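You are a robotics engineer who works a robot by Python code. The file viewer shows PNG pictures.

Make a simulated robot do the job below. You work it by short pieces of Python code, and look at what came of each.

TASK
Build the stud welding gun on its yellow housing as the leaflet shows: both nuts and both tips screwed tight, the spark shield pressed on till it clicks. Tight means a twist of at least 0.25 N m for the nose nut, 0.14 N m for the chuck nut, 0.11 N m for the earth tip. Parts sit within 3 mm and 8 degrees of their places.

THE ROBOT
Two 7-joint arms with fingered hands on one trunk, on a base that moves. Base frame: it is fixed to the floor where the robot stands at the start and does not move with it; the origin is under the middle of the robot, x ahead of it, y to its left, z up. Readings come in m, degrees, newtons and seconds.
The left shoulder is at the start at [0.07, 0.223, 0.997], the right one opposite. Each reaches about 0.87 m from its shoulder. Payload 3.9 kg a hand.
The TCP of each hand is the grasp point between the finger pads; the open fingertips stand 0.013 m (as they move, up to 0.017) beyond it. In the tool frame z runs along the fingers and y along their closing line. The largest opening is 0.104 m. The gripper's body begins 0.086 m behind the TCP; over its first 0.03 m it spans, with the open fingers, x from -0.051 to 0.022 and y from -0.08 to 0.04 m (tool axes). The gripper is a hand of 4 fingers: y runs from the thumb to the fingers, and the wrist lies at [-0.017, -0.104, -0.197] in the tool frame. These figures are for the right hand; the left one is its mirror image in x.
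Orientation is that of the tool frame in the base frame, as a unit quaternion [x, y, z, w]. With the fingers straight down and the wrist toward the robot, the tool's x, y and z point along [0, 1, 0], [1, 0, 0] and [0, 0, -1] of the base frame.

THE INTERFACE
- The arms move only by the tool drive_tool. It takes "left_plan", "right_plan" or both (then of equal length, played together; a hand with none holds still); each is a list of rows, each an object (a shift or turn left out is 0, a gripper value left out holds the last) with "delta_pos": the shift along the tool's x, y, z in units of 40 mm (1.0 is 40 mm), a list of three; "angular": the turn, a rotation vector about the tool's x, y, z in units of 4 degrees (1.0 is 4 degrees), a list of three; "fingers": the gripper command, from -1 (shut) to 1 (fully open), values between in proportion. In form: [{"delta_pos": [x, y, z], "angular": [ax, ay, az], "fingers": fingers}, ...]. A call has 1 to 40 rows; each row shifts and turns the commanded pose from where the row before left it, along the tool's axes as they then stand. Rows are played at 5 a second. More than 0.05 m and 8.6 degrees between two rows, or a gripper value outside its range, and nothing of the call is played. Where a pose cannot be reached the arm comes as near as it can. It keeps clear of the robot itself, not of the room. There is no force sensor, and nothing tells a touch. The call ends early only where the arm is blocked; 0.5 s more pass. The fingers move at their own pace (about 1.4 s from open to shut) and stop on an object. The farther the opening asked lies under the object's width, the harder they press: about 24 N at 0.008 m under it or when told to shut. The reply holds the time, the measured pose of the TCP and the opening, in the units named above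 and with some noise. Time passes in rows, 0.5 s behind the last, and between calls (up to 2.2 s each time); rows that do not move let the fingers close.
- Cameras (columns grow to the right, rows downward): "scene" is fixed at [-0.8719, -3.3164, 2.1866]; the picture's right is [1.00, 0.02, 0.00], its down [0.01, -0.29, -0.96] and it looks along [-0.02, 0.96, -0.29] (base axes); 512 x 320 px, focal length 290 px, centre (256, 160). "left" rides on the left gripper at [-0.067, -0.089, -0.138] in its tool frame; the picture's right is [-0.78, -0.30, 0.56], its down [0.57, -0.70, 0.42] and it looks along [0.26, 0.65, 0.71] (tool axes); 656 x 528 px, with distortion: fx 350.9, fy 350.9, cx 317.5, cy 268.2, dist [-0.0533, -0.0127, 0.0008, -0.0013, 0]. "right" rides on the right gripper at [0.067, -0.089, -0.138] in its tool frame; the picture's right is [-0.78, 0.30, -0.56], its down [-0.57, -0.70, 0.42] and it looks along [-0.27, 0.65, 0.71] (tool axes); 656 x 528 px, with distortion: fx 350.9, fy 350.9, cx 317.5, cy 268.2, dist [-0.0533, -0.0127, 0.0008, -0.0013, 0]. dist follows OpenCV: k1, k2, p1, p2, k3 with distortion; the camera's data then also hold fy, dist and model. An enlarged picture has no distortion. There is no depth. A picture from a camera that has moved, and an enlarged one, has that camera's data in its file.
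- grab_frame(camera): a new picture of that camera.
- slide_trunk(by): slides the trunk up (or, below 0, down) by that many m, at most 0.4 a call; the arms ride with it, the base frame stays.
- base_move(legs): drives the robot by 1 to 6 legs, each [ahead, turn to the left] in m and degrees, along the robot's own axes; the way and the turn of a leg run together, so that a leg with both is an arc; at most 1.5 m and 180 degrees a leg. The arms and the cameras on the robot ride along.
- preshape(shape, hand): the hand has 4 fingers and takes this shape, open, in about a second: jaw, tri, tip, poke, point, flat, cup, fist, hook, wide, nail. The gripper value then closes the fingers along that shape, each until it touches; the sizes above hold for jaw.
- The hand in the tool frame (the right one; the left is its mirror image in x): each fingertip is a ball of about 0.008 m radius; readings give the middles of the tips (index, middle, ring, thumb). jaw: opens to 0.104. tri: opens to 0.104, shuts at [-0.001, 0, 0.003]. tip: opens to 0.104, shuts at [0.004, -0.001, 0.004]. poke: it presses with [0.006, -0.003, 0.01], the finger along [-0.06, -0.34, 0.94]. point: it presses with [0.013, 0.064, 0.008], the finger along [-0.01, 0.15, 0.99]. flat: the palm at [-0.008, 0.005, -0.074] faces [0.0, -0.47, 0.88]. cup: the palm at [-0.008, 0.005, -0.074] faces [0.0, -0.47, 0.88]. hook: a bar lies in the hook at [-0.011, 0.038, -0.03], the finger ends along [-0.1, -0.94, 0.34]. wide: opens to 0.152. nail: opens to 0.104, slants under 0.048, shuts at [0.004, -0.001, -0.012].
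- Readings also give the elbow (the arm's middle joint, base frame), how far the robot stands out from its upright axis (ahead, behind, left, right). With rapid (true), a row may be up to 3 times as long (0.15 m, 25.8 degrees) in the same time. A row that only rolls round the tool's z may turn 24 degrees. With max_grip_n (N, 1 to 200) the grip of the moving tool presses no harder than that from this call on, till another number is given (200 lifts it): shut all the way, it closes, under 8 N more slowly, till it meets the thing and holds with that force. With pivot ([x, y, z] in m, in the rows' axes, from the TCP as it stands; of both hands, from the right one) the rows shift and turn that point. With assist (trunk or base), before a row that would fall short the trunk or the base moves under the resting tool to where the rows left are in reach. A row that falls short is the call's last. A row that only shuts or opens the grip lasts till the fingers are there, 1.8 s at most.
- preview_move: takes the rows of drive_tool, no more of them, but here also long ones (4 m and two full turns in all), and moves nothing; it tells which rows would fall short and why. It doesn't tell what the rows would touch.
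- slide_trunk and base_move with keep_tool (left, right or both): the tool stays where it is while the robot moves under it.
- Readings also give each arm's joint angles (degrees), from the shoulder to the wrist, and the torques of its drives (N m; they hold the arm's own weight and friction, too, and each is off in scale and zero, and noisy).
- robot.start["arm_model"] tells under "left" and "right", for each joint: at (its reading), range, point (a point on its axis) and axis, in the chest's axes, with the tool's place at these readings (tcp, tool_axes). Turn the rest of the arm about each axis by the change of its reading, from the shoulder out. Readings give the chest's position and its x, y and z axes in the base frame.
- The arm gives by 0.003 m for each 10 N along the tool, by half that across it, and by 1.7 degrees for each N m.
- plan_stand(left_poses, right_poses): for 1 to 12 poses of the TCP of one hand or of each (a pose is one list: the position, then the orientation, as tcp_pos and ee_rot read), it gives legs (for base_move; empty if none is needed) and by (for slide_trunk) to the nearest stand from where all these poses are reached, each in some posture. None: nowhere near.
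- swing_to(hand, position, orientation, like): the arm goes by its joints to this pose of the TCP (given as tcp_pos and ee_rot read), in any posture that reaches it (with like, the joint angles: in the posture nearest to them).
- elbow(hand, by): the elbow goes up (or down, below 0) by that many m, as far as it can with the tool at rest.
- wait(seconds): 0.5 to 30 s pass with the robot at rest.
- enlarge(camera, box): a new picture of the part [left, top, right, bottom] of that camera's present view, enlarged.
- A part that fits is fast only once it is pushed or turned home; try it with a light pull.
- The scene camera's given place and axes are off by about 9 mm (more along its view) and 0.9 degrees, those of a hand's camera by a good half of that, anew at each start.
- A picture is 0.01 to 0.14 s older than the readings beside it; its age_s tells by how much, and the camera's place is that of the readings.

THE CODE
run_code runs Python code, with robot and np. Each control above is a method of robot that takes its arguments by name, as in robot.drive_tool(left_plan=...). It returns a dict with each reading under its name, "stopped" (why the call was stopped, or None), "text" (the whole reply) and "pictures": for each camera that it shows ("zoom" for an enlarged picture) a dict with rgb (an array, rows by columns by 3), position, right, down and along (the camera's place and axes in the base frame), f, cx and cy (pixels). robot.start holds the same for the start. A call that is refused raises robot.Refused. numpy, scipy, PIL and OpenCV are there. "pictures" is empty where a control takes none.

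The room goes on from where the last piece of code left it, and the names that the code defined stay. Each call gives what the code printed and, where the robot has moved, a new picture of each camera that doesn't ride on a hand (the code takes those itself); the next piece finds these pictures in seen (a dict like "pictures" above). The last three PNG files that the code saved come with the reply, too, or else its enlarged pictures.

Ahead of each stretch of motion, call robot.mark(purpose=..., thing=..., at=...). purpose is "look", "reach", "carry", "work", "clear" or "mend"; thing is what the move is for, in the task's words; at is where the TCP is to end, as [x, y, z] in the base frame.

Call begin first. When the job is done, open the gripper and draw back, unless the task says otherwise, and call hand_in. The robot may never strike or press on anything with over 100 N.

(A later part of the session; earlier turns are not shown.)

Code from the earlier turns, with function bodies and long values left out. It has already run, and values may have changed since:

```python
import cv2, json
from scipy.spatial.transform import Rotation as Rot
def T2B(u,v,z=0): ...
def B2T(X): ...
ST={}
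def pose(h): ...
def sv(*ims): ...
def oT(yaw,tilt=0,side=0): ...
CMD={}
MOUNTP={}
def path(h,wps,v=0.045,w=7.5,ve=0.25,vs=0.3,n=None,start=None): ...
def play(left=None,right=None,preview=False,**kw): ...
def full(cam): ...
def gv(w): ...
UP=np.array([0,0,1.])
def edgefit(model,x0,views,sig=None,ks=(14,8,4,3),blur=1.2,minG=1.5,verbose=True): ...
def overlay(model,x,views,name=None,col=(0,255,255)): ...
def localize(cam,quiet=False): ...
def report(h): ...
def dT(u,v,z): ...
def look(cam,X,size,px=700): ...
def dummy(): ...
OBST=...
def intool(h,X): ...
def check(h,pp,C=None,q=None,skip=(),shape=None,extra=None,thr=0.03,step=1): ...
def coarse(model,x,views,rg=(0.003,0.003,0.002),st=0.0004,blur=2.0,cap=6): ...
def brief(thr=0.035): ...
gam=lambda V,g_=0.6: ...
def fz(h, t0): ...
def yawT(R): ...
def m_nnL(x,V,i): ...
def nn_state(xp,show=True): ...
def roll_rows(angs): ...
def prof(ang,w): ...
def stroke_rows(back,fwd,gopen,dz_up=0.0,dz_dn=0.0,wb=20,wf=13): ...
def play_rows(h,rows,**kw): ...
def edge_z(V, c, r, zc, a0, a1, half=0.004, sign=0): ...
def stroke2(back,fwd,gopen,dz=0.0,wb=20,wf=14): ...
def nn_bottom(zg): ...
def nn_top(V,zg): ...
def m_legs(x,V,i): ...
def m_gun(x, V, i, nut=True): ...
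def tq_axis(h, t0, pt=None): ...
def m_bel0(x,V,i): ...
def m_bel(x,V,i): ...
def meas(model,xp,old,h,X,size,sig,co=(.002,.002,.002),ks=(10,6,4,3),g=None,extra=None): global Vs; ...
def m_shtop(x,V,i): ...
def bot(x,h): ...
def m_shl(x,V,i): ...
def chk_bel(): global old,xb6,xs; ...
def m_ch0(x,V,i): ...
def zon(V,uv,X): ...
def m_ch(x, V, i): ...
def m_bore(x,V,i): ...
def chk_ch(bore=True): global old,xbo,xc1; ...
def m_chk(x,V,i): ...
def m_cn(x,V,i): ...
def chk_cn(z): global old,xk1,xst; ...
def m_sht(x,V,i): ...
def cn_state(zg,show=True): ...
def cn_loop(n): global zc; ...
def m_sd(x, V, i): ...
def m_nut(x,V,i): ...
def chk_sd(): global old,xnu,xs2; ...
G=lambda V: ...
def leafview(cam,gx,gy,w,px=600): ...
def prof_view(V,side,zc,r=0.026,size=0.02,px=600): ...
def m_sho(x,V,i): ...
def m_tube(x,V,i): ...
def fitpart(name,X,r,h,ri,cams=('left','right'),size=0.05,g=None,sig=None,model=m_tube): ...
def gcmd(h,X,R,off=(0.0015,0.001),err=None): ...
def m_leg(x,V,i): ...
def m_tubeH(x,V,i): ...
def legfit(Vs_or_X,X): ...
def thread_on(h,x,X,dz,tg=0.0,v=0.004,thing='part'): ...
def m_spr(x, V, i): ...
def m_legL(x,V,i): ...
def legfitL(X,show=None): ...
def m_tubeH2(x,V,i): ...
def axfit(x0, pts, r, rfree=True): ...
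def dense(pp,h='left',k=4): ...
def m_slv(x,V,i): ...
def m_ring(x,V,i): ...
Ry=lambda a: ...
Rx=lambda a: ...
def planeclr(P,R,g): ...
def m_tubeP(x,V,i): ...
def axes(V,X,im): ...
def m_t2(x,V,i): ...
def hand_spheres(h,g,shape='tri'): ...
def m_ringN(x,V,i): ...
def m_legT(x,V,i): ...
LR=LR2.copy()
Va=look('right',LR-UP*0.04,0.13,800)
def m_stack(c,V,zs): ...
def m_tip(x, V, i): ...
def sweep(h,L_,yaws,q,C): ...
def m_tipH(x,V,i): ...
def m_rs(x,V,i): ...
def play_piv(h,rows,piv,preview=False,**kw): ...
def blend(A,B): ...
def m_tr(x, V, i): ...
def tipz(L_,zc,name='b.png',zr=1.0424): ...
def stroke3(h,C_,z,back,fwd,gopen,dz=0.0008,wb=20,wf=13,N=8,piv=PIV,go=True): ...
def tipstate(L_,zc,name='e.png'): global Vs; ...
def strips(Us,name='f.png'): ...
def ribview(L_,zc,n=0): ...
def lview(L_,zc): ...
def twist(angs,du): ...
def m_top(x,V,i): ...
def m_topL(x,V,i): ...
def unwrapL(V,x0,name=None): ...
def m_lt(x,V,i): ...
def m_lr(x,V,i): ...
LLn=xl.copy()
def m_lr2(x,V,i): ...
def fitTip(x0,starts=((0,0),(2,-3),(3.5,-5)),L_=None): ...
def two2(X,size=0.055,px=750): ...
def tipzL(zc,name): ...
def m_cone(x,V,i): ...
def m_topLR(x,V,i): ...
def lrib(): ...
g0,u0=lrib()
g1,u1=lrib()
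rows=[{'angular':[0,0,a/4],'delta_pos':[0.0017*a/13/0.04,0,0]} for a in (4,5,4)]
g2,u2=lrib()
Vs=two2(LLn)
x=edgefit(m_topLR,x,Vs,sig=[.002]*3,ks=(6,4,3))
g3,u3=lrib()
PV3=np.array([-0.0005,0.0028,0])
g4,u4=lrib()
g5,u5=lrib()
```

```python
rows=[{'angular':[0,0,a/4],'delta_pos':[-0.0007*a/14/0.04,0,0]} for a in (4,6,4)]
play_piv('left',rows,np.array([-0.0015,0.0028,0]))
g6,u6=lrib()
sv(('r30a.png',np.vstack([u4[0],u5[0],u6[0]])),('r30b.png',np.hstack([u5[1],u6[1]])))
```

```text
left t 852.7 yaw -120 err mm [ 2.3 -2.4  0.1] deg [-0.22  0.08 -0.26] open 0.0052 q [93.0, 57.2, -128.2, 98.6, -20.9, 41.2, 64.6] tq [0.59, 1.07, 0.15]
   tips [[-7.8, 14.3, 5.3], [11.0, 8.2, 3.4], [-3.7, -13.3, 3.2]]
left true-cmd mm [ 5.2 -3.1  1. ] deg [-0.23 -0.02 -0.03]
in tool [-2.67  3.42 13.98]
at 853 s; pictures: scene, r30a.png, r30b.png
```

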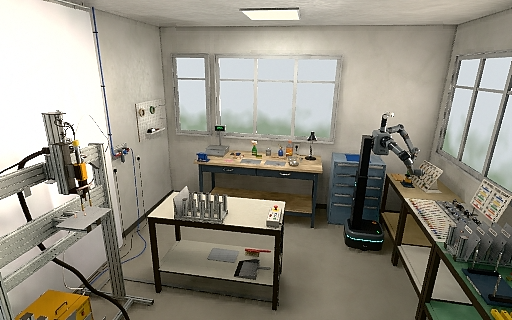

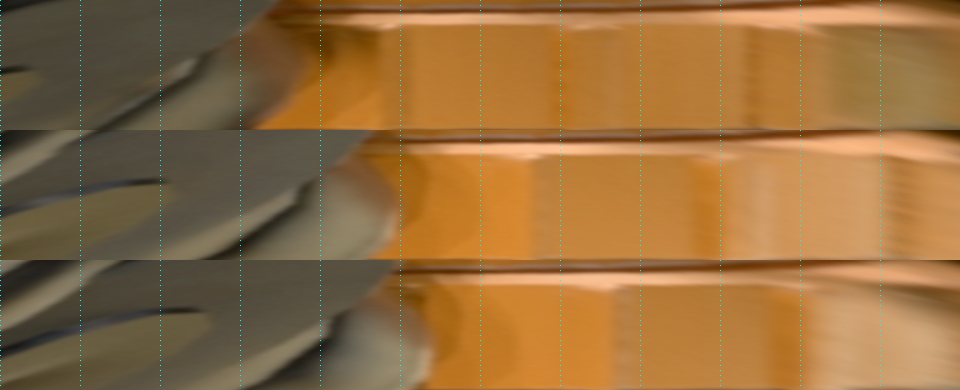

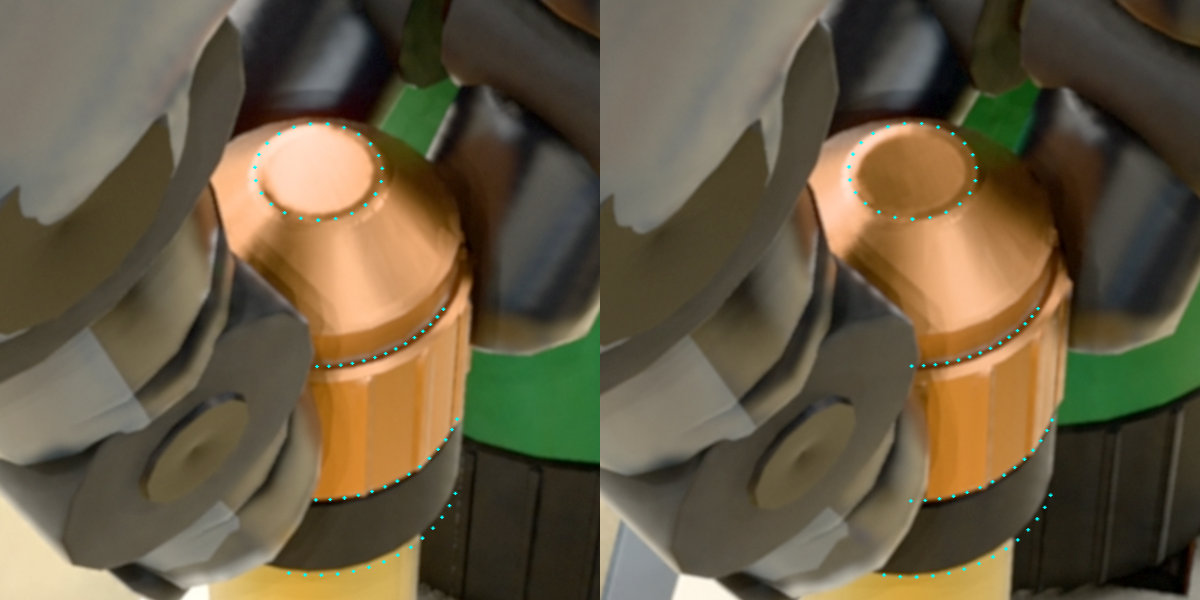

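```python
robot.mark(purpose='clear',thing='copper tip',at=list(map(float,CMD['left'][0])))
play_piv('left',[{'fingers':gv(0.025)}],PV3)
g7,u7=lrib()
print('springback mm',((g7[0]-g6[0])*1000).round(2),np.degrees(Rot.from_matrix(g7[1]@g6[1].T).as_rotvec()).round(2), g7[1].T@(g7[0]-g6[0])*1000)
Vs=two2(LLn-UP*0.02,0.1,750)
sv(('r31a.png',np.vstack([u5[0],u6[0],u7[0]])),('r31b.png',np.hstack([V['rgb'] for V in Vs])))
```

```text
left t 854.2 yaw -120 err mm [ 2.9 -0.9  0.3] deg [-0.07  0.15 -0.37] open 0.0243 q [93.1, 57.1, -128.3, 98.6, -21.0, 41.4, 64.6] tq [0.6, 0.31, 0.14]
   tips [[-9.2, 20.3, 4.6], [10.9, 20.3, 4.4], [0.5, -21.9, 2.4]]
left true-cmd mm [ 4.  -2.6  1.1] deg [-0.08  0.02 -0.22]
in tool [-1.5   2.94 13.77]
springback mm [-1.18  0.57  0.14] [ 0.16  0.05 -0.2 ] [-1.27561546  0.30926536 -0.14349171]
loc r854.2 158 rms 0.41 [ 0.65  1.04 -0.75] [0.024 0.064 0.045]
at 854 s; pictures: scene, r31a.png, r31b.png
```

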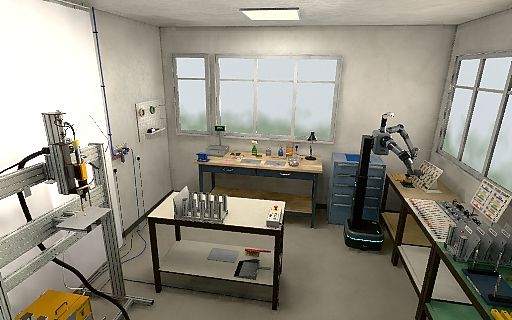

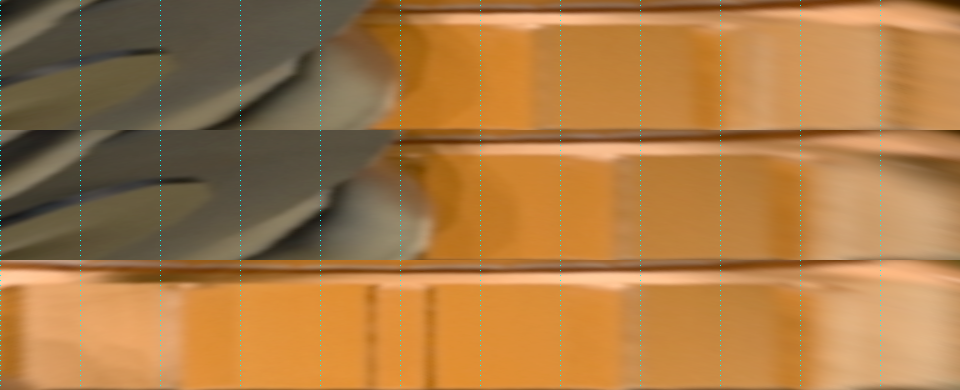

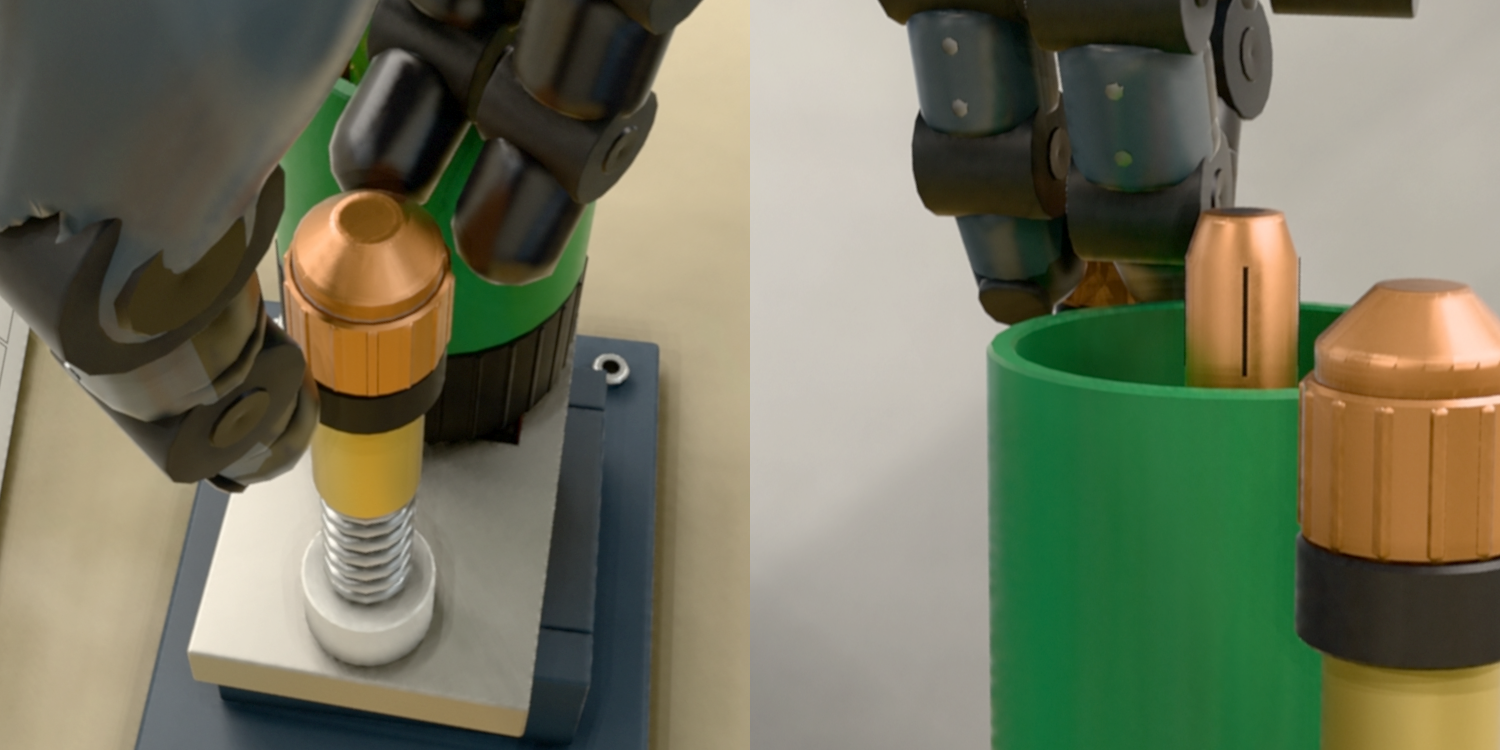

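```python
robot.mark(purpose='work',thing='copper tip',at=list(map(float,CMD['left'][0])))
play_piv('left',roll_rows(prof(42,20)),np.array([-0.0013,0.0028,0]))
g8,u8=lrib(); tq8=np.array(ST['left_joint torques'])
sv(('r32a.png',np.vstack([u7[0],u8[0]])),('r32b.png',u8[1]))
```

```text
left t 855.5 yaw -78 err mm [ 2.2 -0.2  1.3] deg [-0.23  0.11 -0.36] open 0.0242 q [93.6, 67.7, -133.0, 116.2, -15.9, 7.5, 87.3] tq [-0.03, 0.13, 0.11]
   tips [[-8.8, 20.3, 3.3], [11.2, 19.1, 4.0], [0.5, -21.9, 2.4]]
left true-cmd mm [ 3.6 -0.8  1.4] deg [-0.23  0.01 -0.32]
in tool [-0.35  4.37 14.33]
at 855 s; pictures: scene, r32a.png, r32b.png
```

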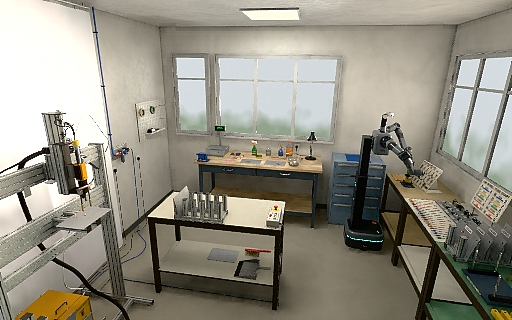

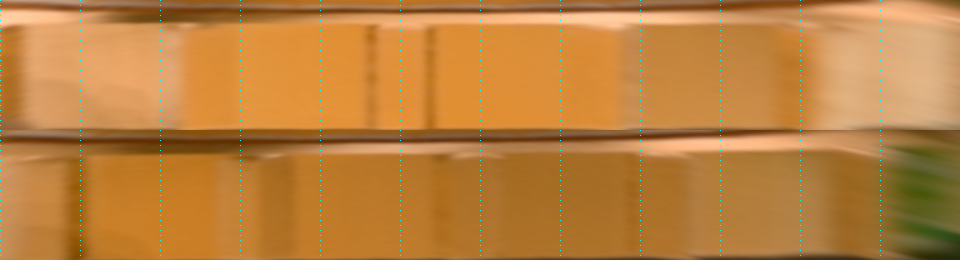

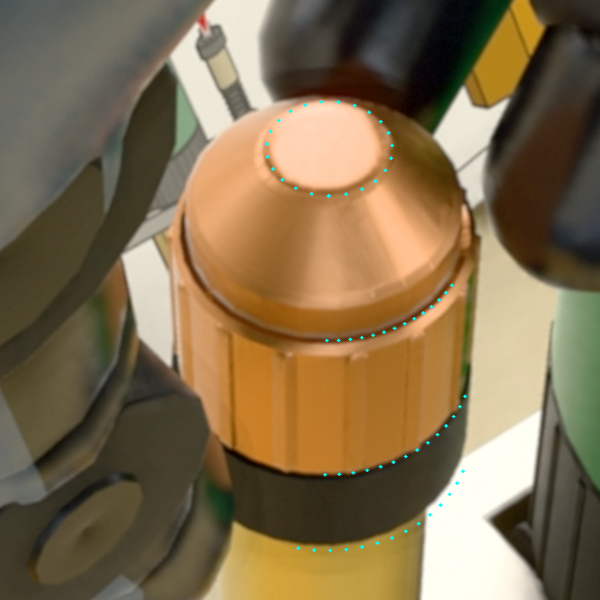

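```python
PV3=np.array([-0.0010,0.0028,0])
play_piv('left',[{'fingers':-1}]+roll_rows([-4,-8,-8,-8,-4]),PV3,max_grip_n=24)
g9,u9=lrib(); tq9=np.array(ST['left_joint torques']); print(tq8,tq9)
sv(('r33a.png',np.vstack([u8[0],u9[0]])),('r33b.png',u9[1]))
```

```text
left t 857.9 yaw -110 err mm [ 1.5 -1.4 -0.4] deg [-0.33  0.09 -0.18] open 0.0084 q [92.4, 60.8, -128.4, 102.8, -20.3, 34.1, 70.3] tq [0.39, 1.09, 0.25]
   tips [[-8.0, 13.9, 4.4], [10.9, 9.6, 2.6], [-3.3, -13.0, 2.6]]
left true-cmd mm [ 4.9 -2.7  1. ] deg [-0.26  0.06 -0.03]
in tool [-1.61  3.7  14.46]
[12.94  4.81  5.52 -0.13 -0.03  0.13  0.11] [15.    4.83  5.15 -0.06  0.39  1.09  0.25]
at 858 s; pictures: scene, r33a.png, r33b.png
```

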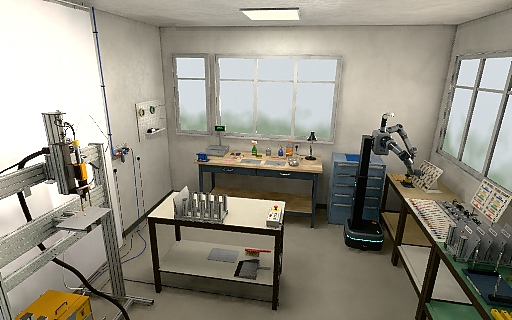

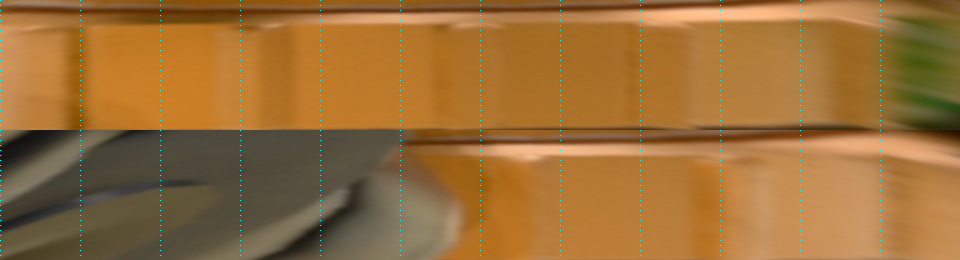

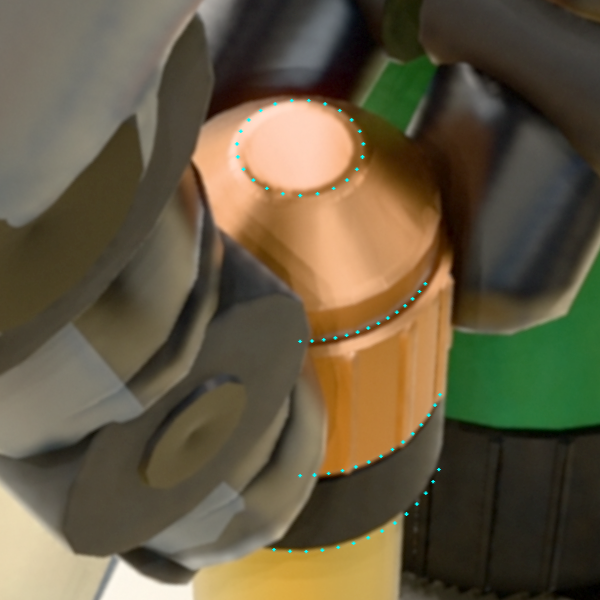

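```python
rows=[{'angular':[0,0,a/4],'delta_pos':[0.0004*a/13/0.04,0,0]} for a in (4,5,4)]
play_piv('left',rows,np.array([-0.0016,0.003,0]))
g10,u10=lrib(); tq10=np.array(ST['left_joint torques']); print(tq10)
sv(('r34a.png',np.vstack([u9[0],u10[0]])),('r34b.png',np.hstack([u9[1],u10[1]])))
```

```text
left t 858.9 yaw -123 err mm [ 2.8 -0.9 -0.4] deg [-0.32  0.12  0.06] open 0.0083 q [92.3, 56.7, -127.2, 97.3, -22.3, 43.6, 63.5] tq [0.4, 1.29, 0.16]
   tips [[-8.0, 13.9, 4.4], [11.1, 9.2, 3.5], [-3.3, -13.0, 2.6]]
left true-cmd mm [ 4.9 -2.6  0.8] deg [-0.32  0.07  0.12]
in tool [-2.58  3.88 13.87]
[15.29  4.63  5.15 -0.3   0.4   1.29  0.16]
at 859 s; pictures: scene, r34a.png, r34b.png
```

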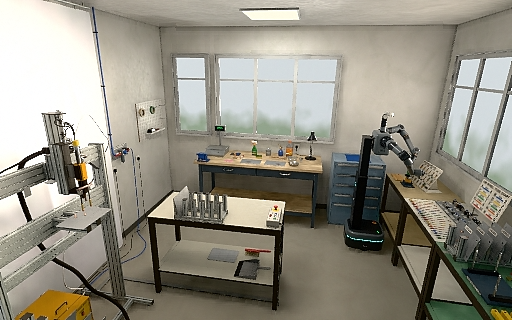

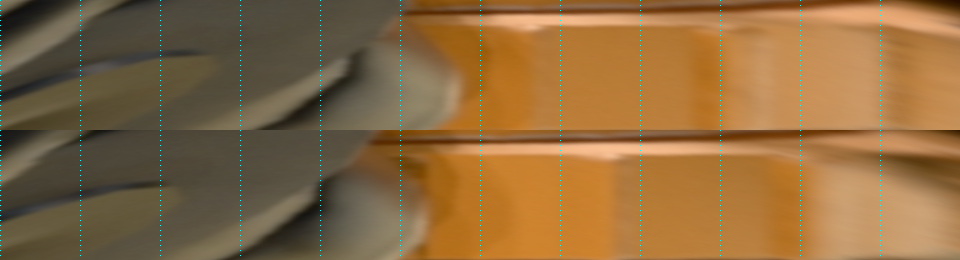

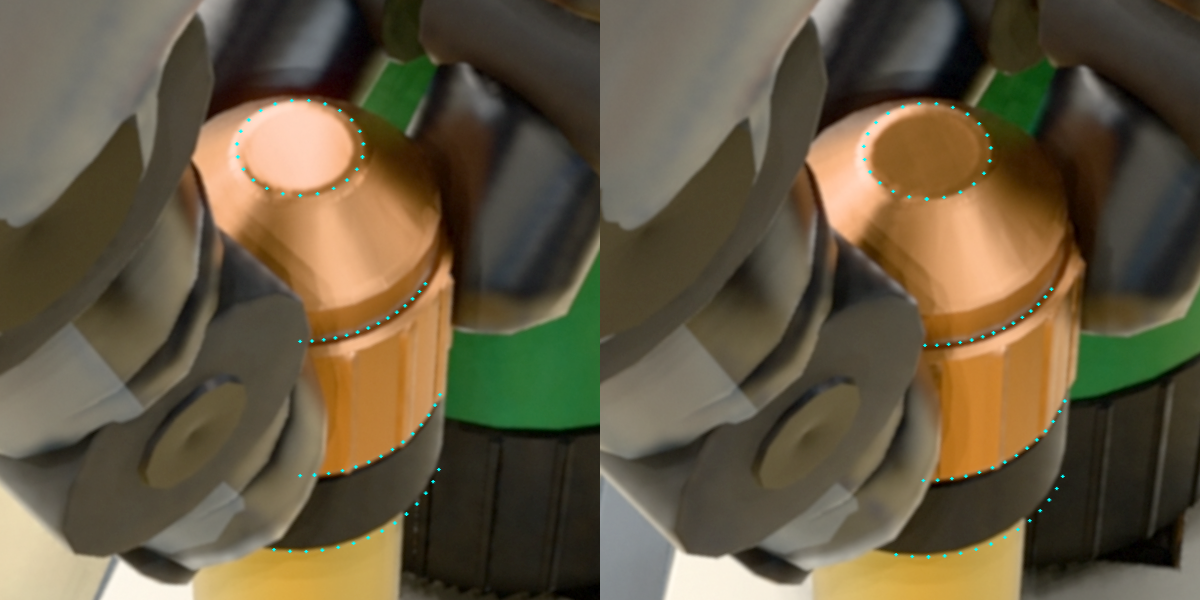

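```python
robot.mark(purpose='clear',thing='copper tip',at=list(map(float,CMD['left'][0])))
play_piv('left',[{'fingers':gv(0.025)}],PV3)
g11,u11=lrib(); tq11=np.array(ST['left_joint torques']); print(tq11)
print('springback mm',((g11[0]-g10[0])*1000).round(2),np.degrees(Rot.from_matrix(g11[1]@g10[1].T).as_rotvec()).round(2), g11[1].T@(g11[0]-g10[0])*1000)
sv(('r35a.png',np.vstack([u10[0],u11[0]])),('r35b.png',u11[1]))
for h in ('left','right'): print(h,B2T(CMD[h][0]).round(3),yawT(CMD[h][1]),np.round(CMD[h][1],2).tolist(),ST[h+'_joint angles'])
```

```text
left t 860.4 yaw -123 err mm [ 0.3 -0.   0.3] deg [-0.21  0.08 -0.35] open 0.0242 q [92.5, 56.6, -127.3, 97.3, -22.5, 43.7, 63.6] tq [0.67, 0.33, 0.13]
   tips [[-8.7, 20.9, 3.9], [11.0, 20.7, 3.9], [-0.4, -22.3, 2.9]]
left true-cmd mm [ 3.4 -2.1  1.2] deg [-0.16  0.05 -0.23]
in tool [-1.06  3.19 14.11]
[15.29  5.54  5.51 -1.45  0.67  0.33  0.13]
springback mm [-1.48  0.54  0.41] [ 0.17 -0.01 -0.35] [-1.45923323  0.59265214 -0.41215994]
left [ 0.144 -0.332  1.055] -123.00000000000011 [[0.74, -0.67, 0.0], [-0.67, -0.74, 0.0], [0.0, 0.0, -1.0]] [92.5, 56.6, -127.3, 97.3, -22.5, 43.7, 63.6]
right [ 0.193 -0.572  1.041] 58.00000000000001 [[-0.75, 0.53, 0.39], [0.66, 0.61, 0.44], [0.0, 0.59, -0.81]] [33.8, 77.8, -81.2, 113.2, 45.6, 22.5, 9.8]
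at 860 s; pictures: scene, r35a.png, r35b.png
```

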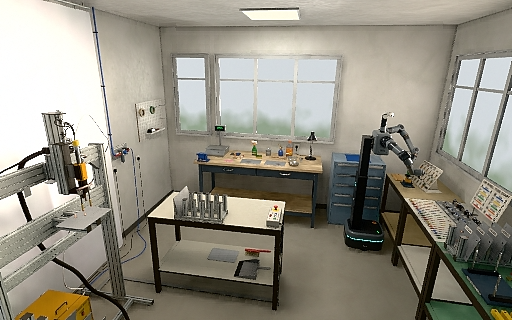

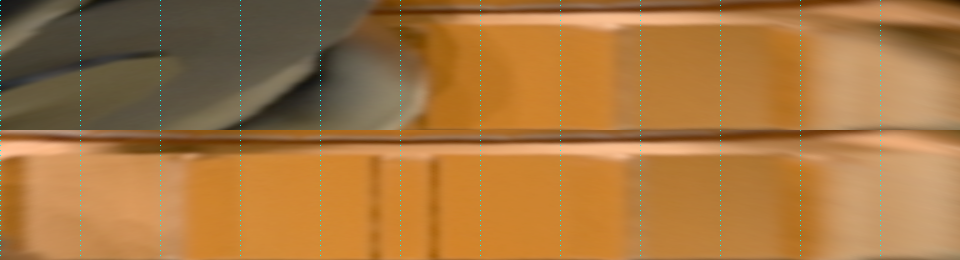

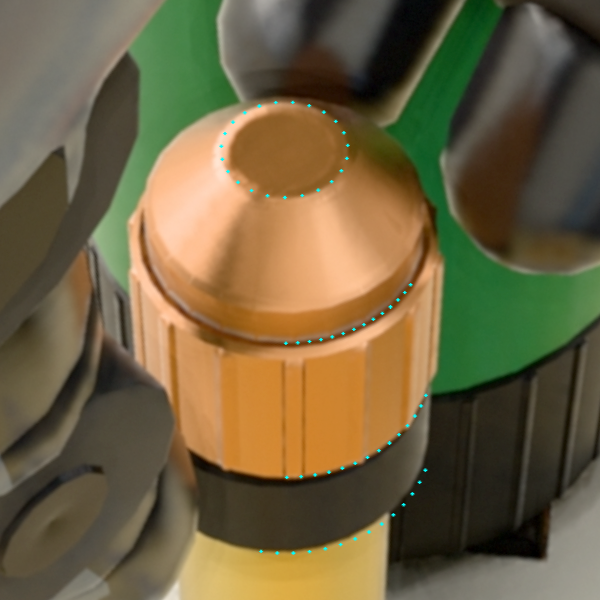

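```python
dummy()
OBST['tipL']=('c',0.146,-0.3345,0.0105,1.0653)
print(B2T(pose('right')[0]))
p,R=CMD['left']
Pe=T2B(0.07,-0.235,1.125); Re=oT(-85,20) if False else oT(-85)
wps=[(p+UP*0.03,R,gv(0.026)),(T2B(0.125,-0.305,1.11),oT(-112),gv(0.04)),(Pe,Re,gv(0.07))]
pp=path('left',wps,v=0.03,w=7,vs=0.3,ve=0.25); print(len(pp))
check('left',dense(pp),shape='tri'); print(brief())
check('left',dense(pp)[8:],shape='tri'); print(brief())
r=play(left=pp,preview=True)
cam=Pe+Re@MOUNTP['left']; print('cam',B2T(cam)); d=Re.T@(T2B(0.142,-0.396,1.0)-cam); d/=np.linalg.norm(d); print('gun dir in tool',d,np.degrees(np.arccos(d@np.array([0.26,0.65,0.71]))))
```

```text
[ 0.19448864 -0.57272649  1.0388    ]
9
left 36 rows; ik True jmargin 1 q [ 109.   99. -146.  128.  -43.   29.   94.] elb [-0.12  0.07  1.52] {'legL': (11, 0, 'hand11'), 'chuck': (20, 0, 'hand5'), 'cn': (23, 0, 'hand4'), 'shield': (6, 0, 'hand4'), 'stackL': (12, 0, 'hand11'), 'tipL': (3, 0, 'hand11')}
({'shaft': (33, 'hand4'), 'legL': (11, 'hand11'), 'chuck': (20, 'hand5'), 'cn': (23, 'hand4'), 'shield': (6, 'hand4'), 'stackL': (12, 'hand11'), 'tipL': (3, 'hand11')}, True, 1)
left 28 rows; ik True jmargin 1 q [ 109.   99. -146.  128.  -43.   29.   94.] elb [-0.12  0.07  1.52] {'legL': (28, 0, 'hand4'), 'chuck': (30, 0, 'hand4'), 'shield': (27, 0, 'hand4'), 'tipL': (14, 0, 'hand4')}
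({'legL': (28, 'hand4'), 'chuck': (30, 'hand4'), 'shield': (27, 'hand4'), 'stackL': (34, 'hand4'), 'tipL': (14, 'hand4')}, True, 1)
9 every row is in reach
left fingertips at the last pose, as now bent (base frame): [[0.902, 0.136, 1.121], [0.922, 0.135, 1.121], [0.943, 0.161, 1.18], [0.914, 0.179, 1.122]]
cam [-0.0051731  -0.15253797  1.2624    ]
gun dir in tool [0.32399542 0.65981096 0.67799444] 6.01637100333287
at 860 s; pictures: scene, n.png
```

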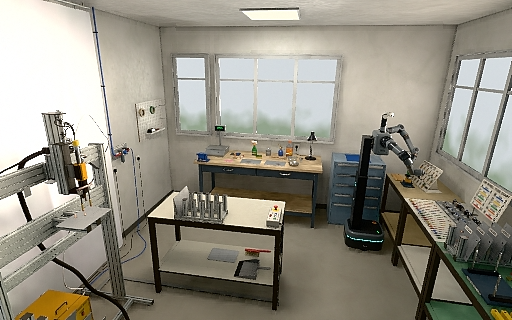

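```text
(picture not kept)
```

```python
Pe=T2B(0.055,-0.245,1.125); Re=oT(-55)
wps=[(p+UP*0.03,R,gv(0.026)),(T2B(0.122,-0.308,1.11),oT(-105),gv(0.04)),(Pe,Re,gv(0.09))]
pp=path('left',wps,v=0.03,w=7.5,vs=0.3,ve=0.25); print(len(pp))
check('left',dense(pp)[8:],shape='tri'); print(brief())
r=play(left=pp,preview=True)
if 'every row is in reach' in r['text']:
    robot.mark(purpose='clear',thing='copper tip',at=list(map(float,Pe)))
    play(left=pp)
    localize('left'); localize('right')
    G=T2B(0.142,-0.396,0.99)
    VLf=gam(look('left',G,0.2,800),0.85); VRf=gam(look('right',G,0.2,800),0.85)
    Vb=look('right',LR-UP*0.04,0.13,800)
    sv(('r36a.png',np.hstack([VLf['rgb'],VRf['rgb']])),('r36b.png',np.hstack([blend(Va,Vb),gam(Vb,0.8)['rgb']])),('r36c.png',np.hstack([full('left')['rgb'],full('right')['rgb']])))
```

```text
13
left 44 rows; ik True jmargin 1 q [ 113.  108. -146.  137.  -88.   19.  160.] elb [-0.16  0.08  1.51] {'legL': (27, 0, 'hand4'), 'chuck': (28, 0, 'hand4'), 'shield': (25, 0, 'hand4'), 'tipL': (13, 0, 'hand4')}
({'legL': (27, 'hand4'), 'chuck': (28, 'hand4'), 'shield': (25, 'hand4'), 'stackL': (32, 'hand4'), 'tipL': (13, 'hand4')}, True, 1)
13 every row is in reach
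left fingertips at the last pose, as now bent (base frame): [[0.897, 0.126, 1.121], [0.915, 0.135, 1.121], [0.92, 0.168, 1.18], [0.887, 0.169, 1.122]]
left t 863.4 T [ 0.0586 -0.2457  1.1252] err mm [ 3.4 -1.2  0.2] deg [-0.22 -0.05 -0.57] open 0.0917 q [96.1, 108.2, -128.2, 137.4, -86.8, 19.9, 158.8] elb [-0.16  0.08  1.5 ]
loc l863.4 64 rms 0.64 [ 0.36 -0.15 -0.56] [0.034 0.017 0.153]
loc r863.4 156 rms 0.37 [ 0.6   1.   -0.72] [0.025 0.068 0.048]
at 863 s; pictures: scene, r36a.png, r36b.png, r36c.png
```

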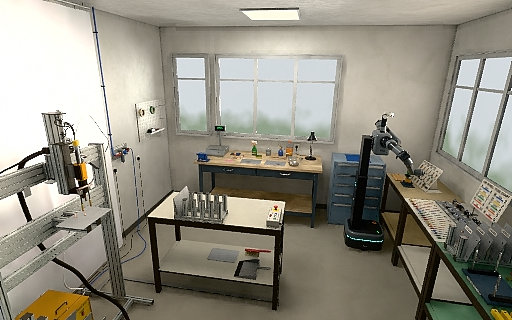

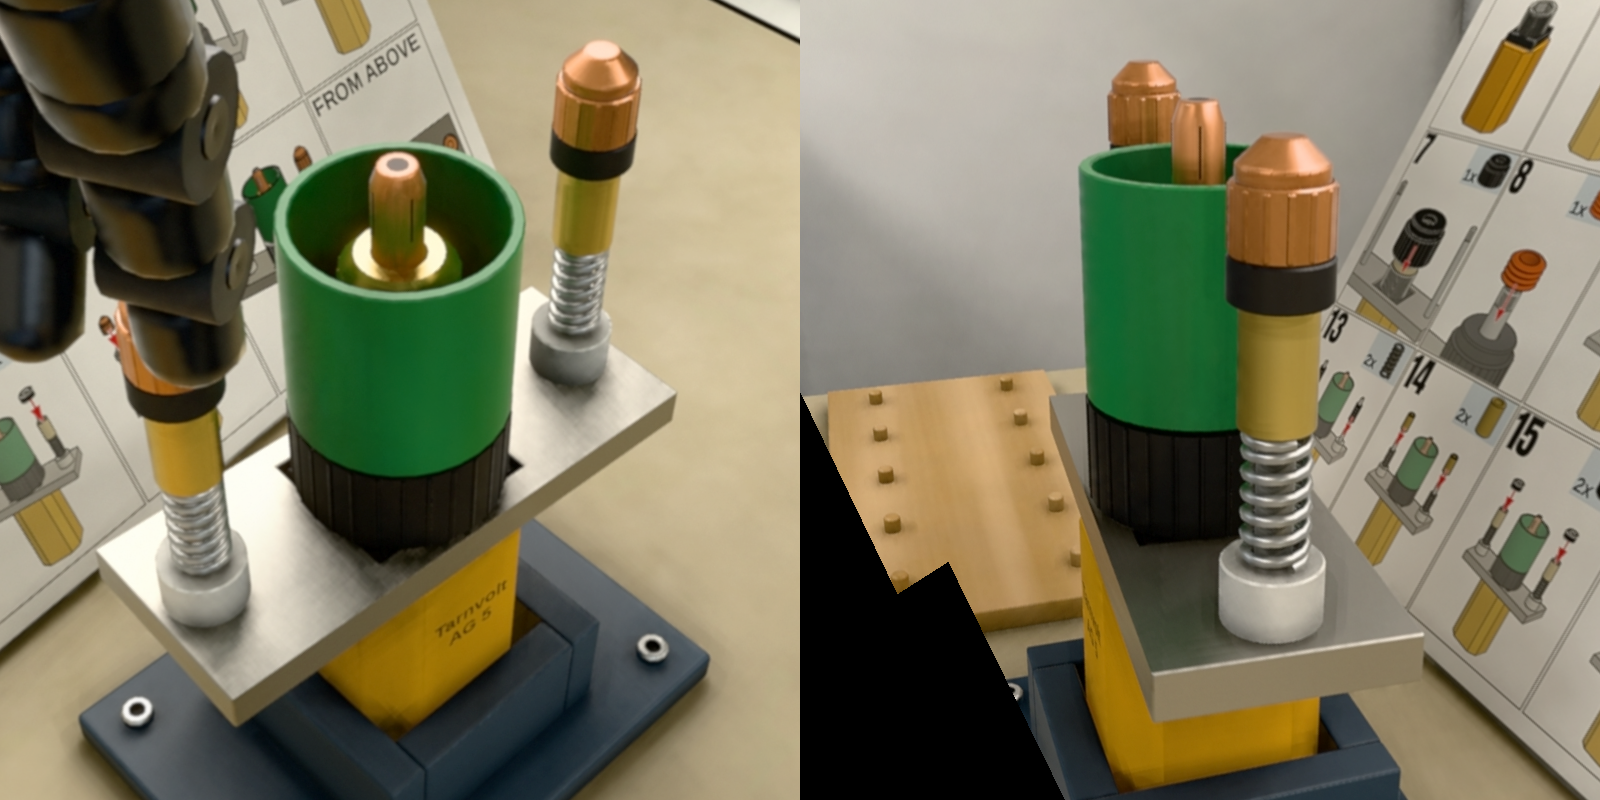

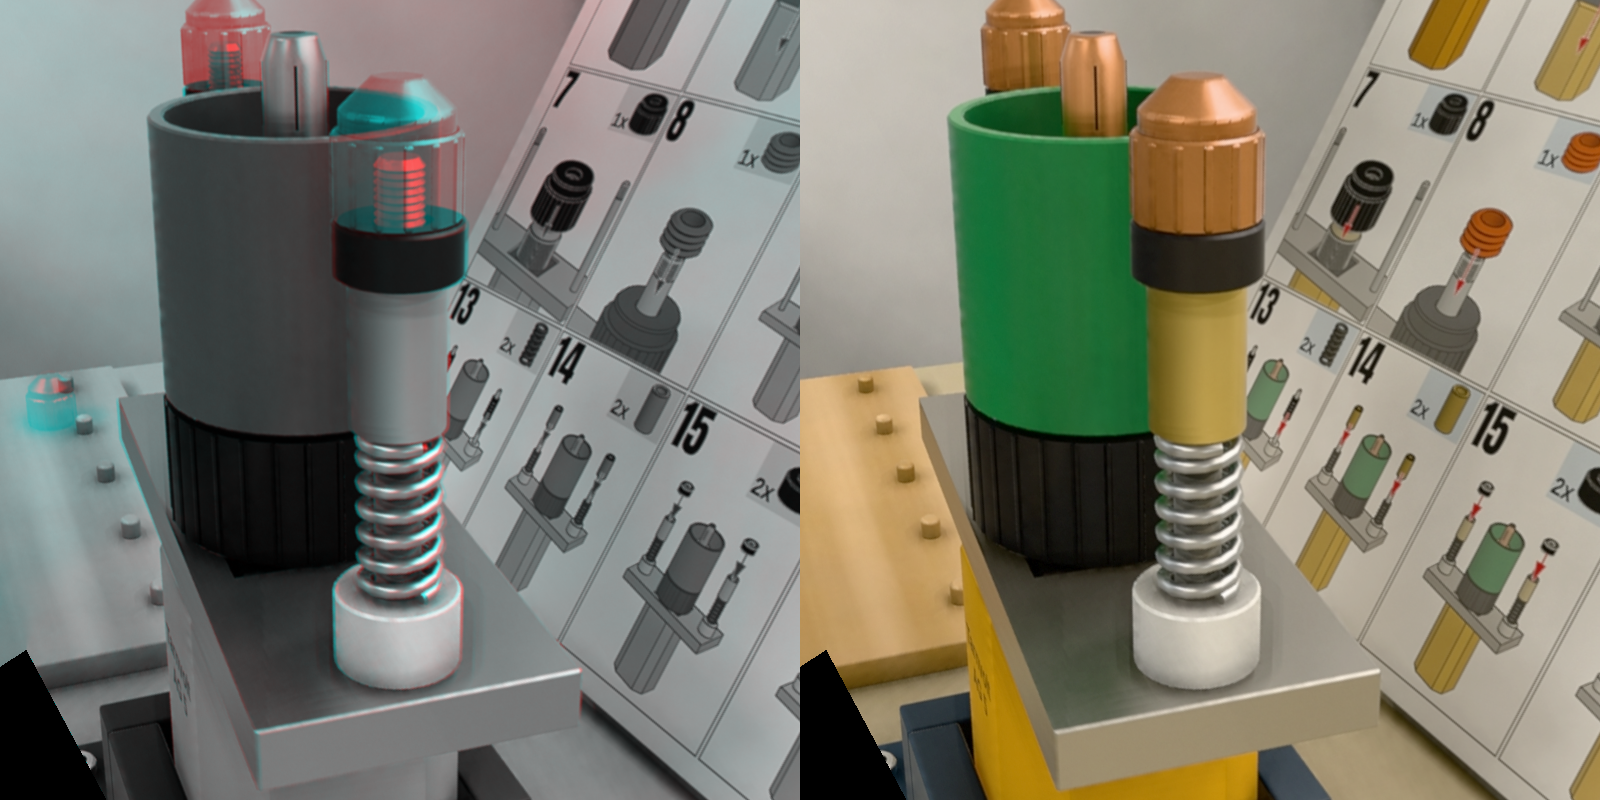

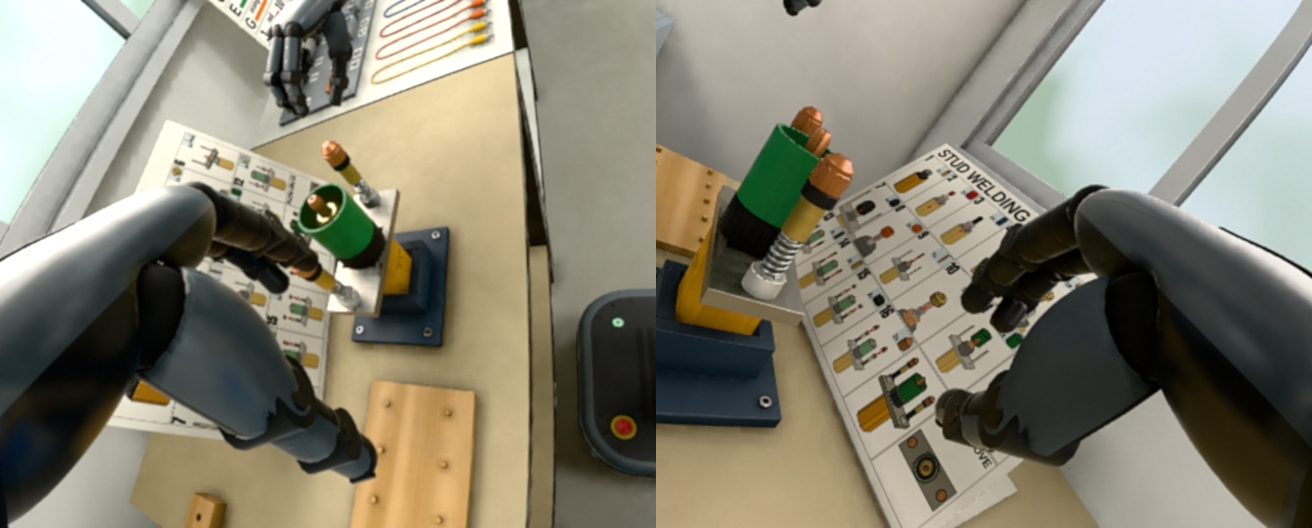

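```python
z=robot.enlarge(camera='right',box=[170,320,340,520])['pictures']['zoom']['rgb']
LLn=T2B(0.146,-0.3345,1.0532); zc=tipzL(1.0436,'n.png'); y,V=tipz(LR,1.0435,name='n.png')
sv(('r37a.png',cv2.resize(z,None,fx=1.3,fy=1.3)))
p,R=CMD['right']; Pe=p+dT(-90,-50,80)
ppr=path('right',[(Pe,R,gv(0.09))],v=0.03,vs=0.3,ve=0.25); print(len(ppr))
check('right',dense(ppr,'right'),shape='tri'); print(brief(0.08))
r=play(right=ppr,preview=True)
```

```text
tip u 0.1456 bottom z 1043.20
stack T [ 0.1386 -0.4579  1.0423] tip bottom z 1043.56 gap 1.24 off -0.20
7
right 28 rows; ik True jmargin 9 q [ 28. 106. -81. 135.  44.  31.  11.] elb [-0.2  -0.92  1.47] {}
({}, True, 9)
7 every row is in reach
right fingertips at the last pose, as now bent (base frame): [[0.89, -0.206, 1.134], [0.906, -0.219, 1.134], [0.879, -0.278, 1.161], [0.867, -0.247, 1.102]]
at 863 s; pictures: scene, n.png, r37a.png
```

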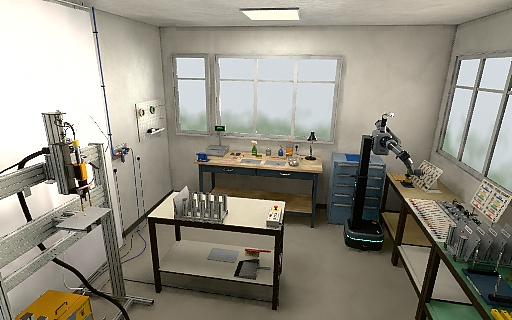

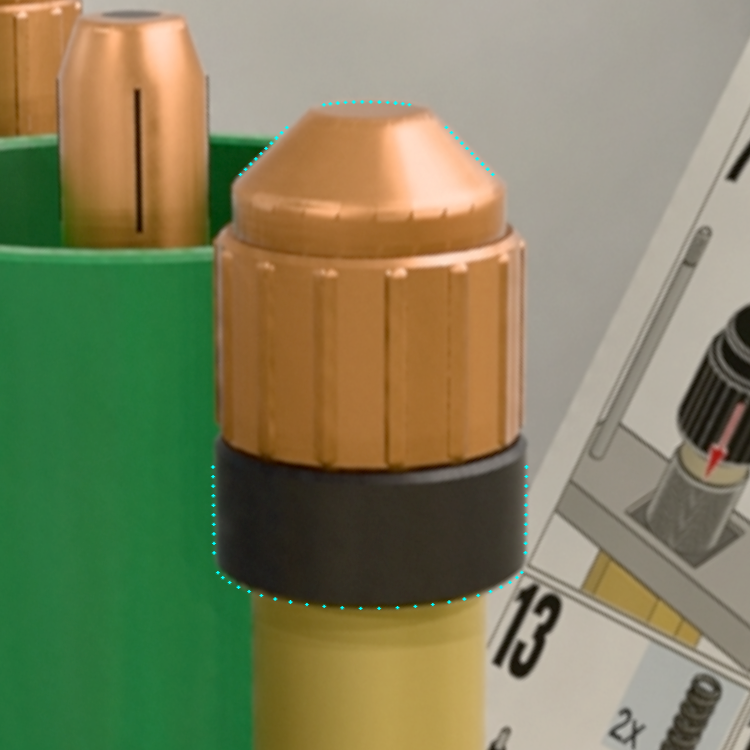

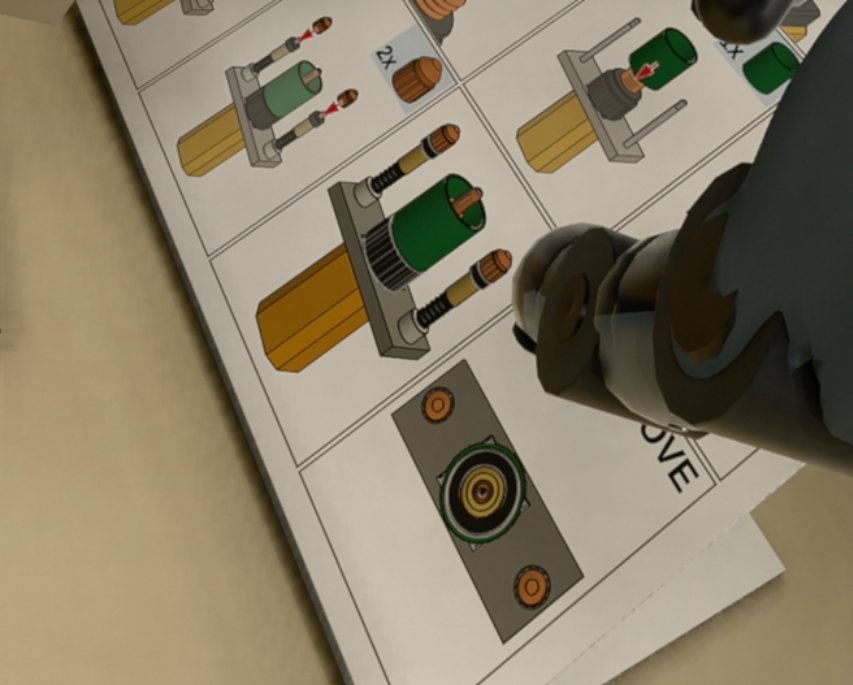

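```python
robot.mark(purpose='clear',thing='stud welding gun',at=list(map(float,Pe)))
play(right=ppr)
localize('right'); localize('left')
sv(('r38a.png',np.hstack([gam(look('left',G,0.22,750),0.85)['rgb'],gam(look('right',G,0.22,750),0.85)['rgb']])),('r38b.png',np.hstack([full('left')['rgb'],full('right')['rgb']])))
```

```text
right t 865.3 T [ 0.1013 -0.6227  1.1196] err mm [-2.1 -0.9 -1.4] deg [-0.05  0.23 -0.55] open 0.0886 q [26.2, 105.7, -79.1, 134.9, 44.6, 30.9, 10.1] elb [-0.2  -0.92  1.47]
loc r865.3 146 rms 0.42 [ 0.42  0.78 -0.66] [-0.107  0.105  0.081]
loc l865.3 58 rms 0.59 [ 0.17 -0.06  0.39] [ 0.019 -0.075  0.056]
at 865 s; pictures: scene, r38a.png, r38b.png
```

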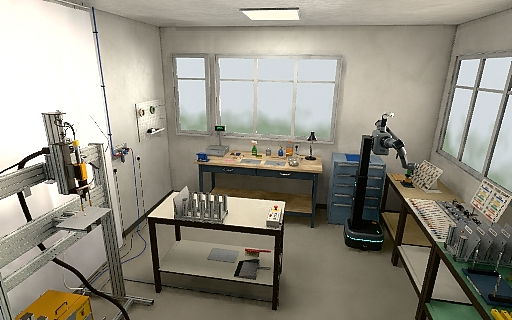

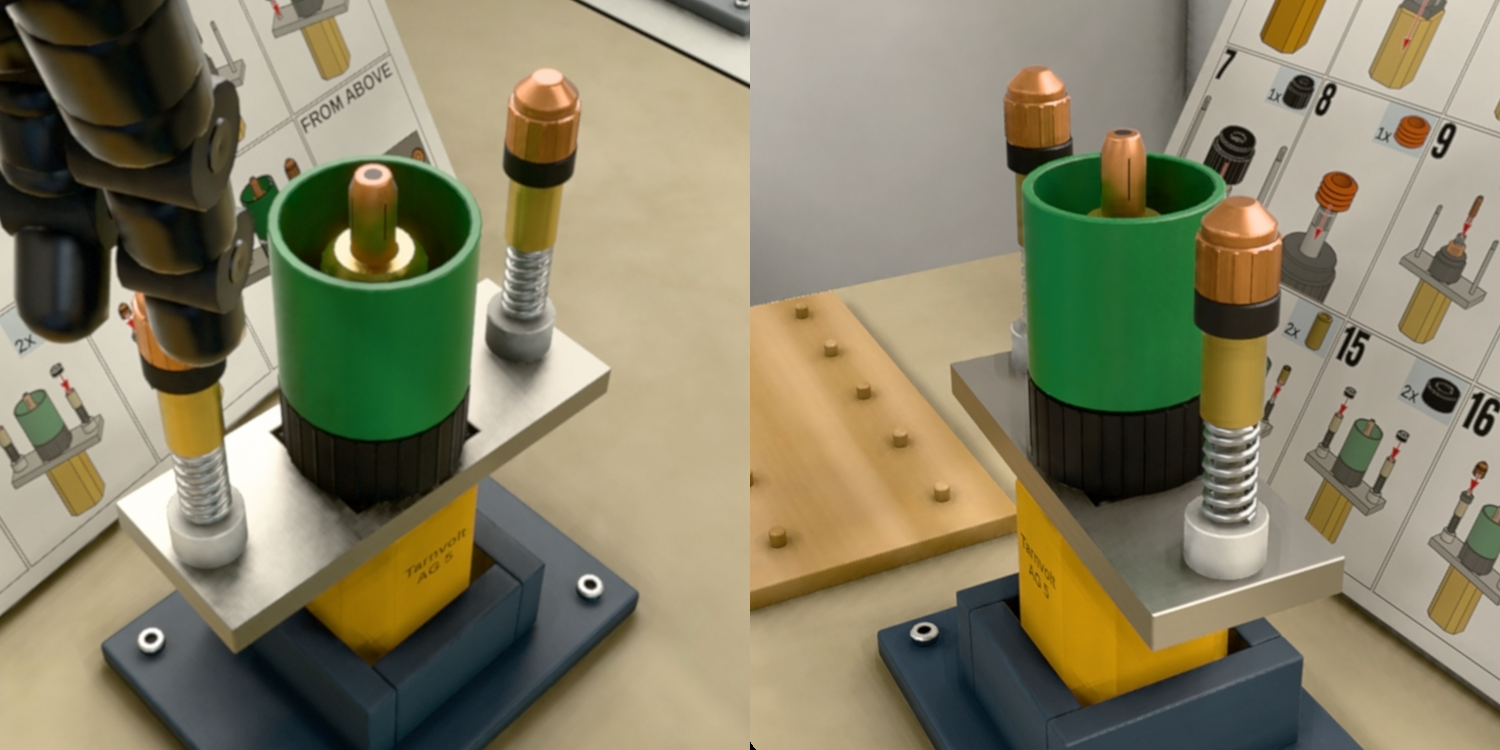

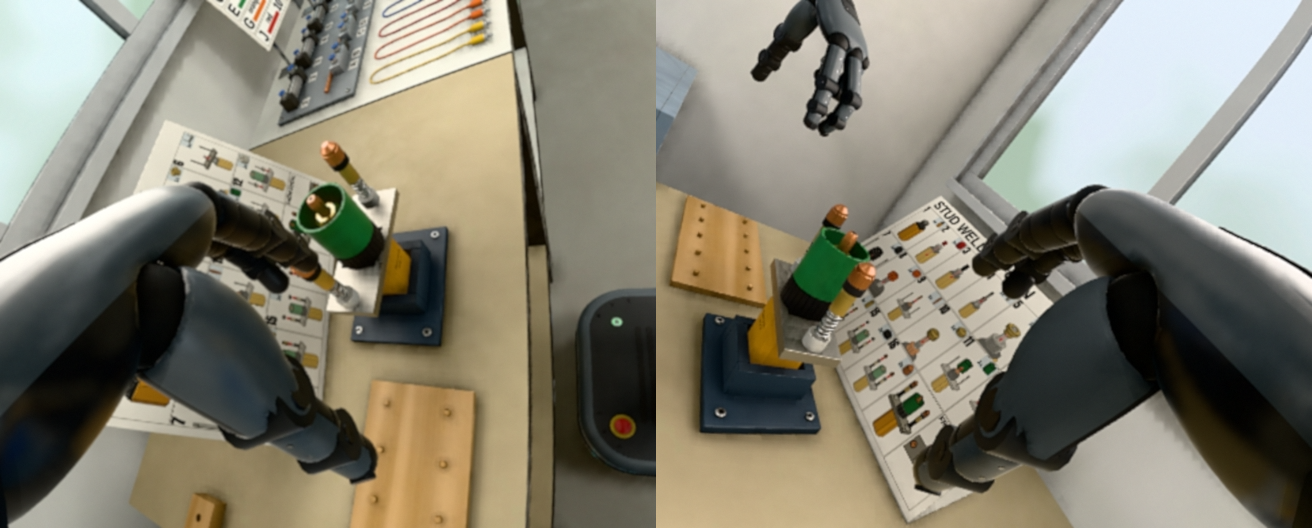

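Request:
hand_in()

```text
Handed in.
```

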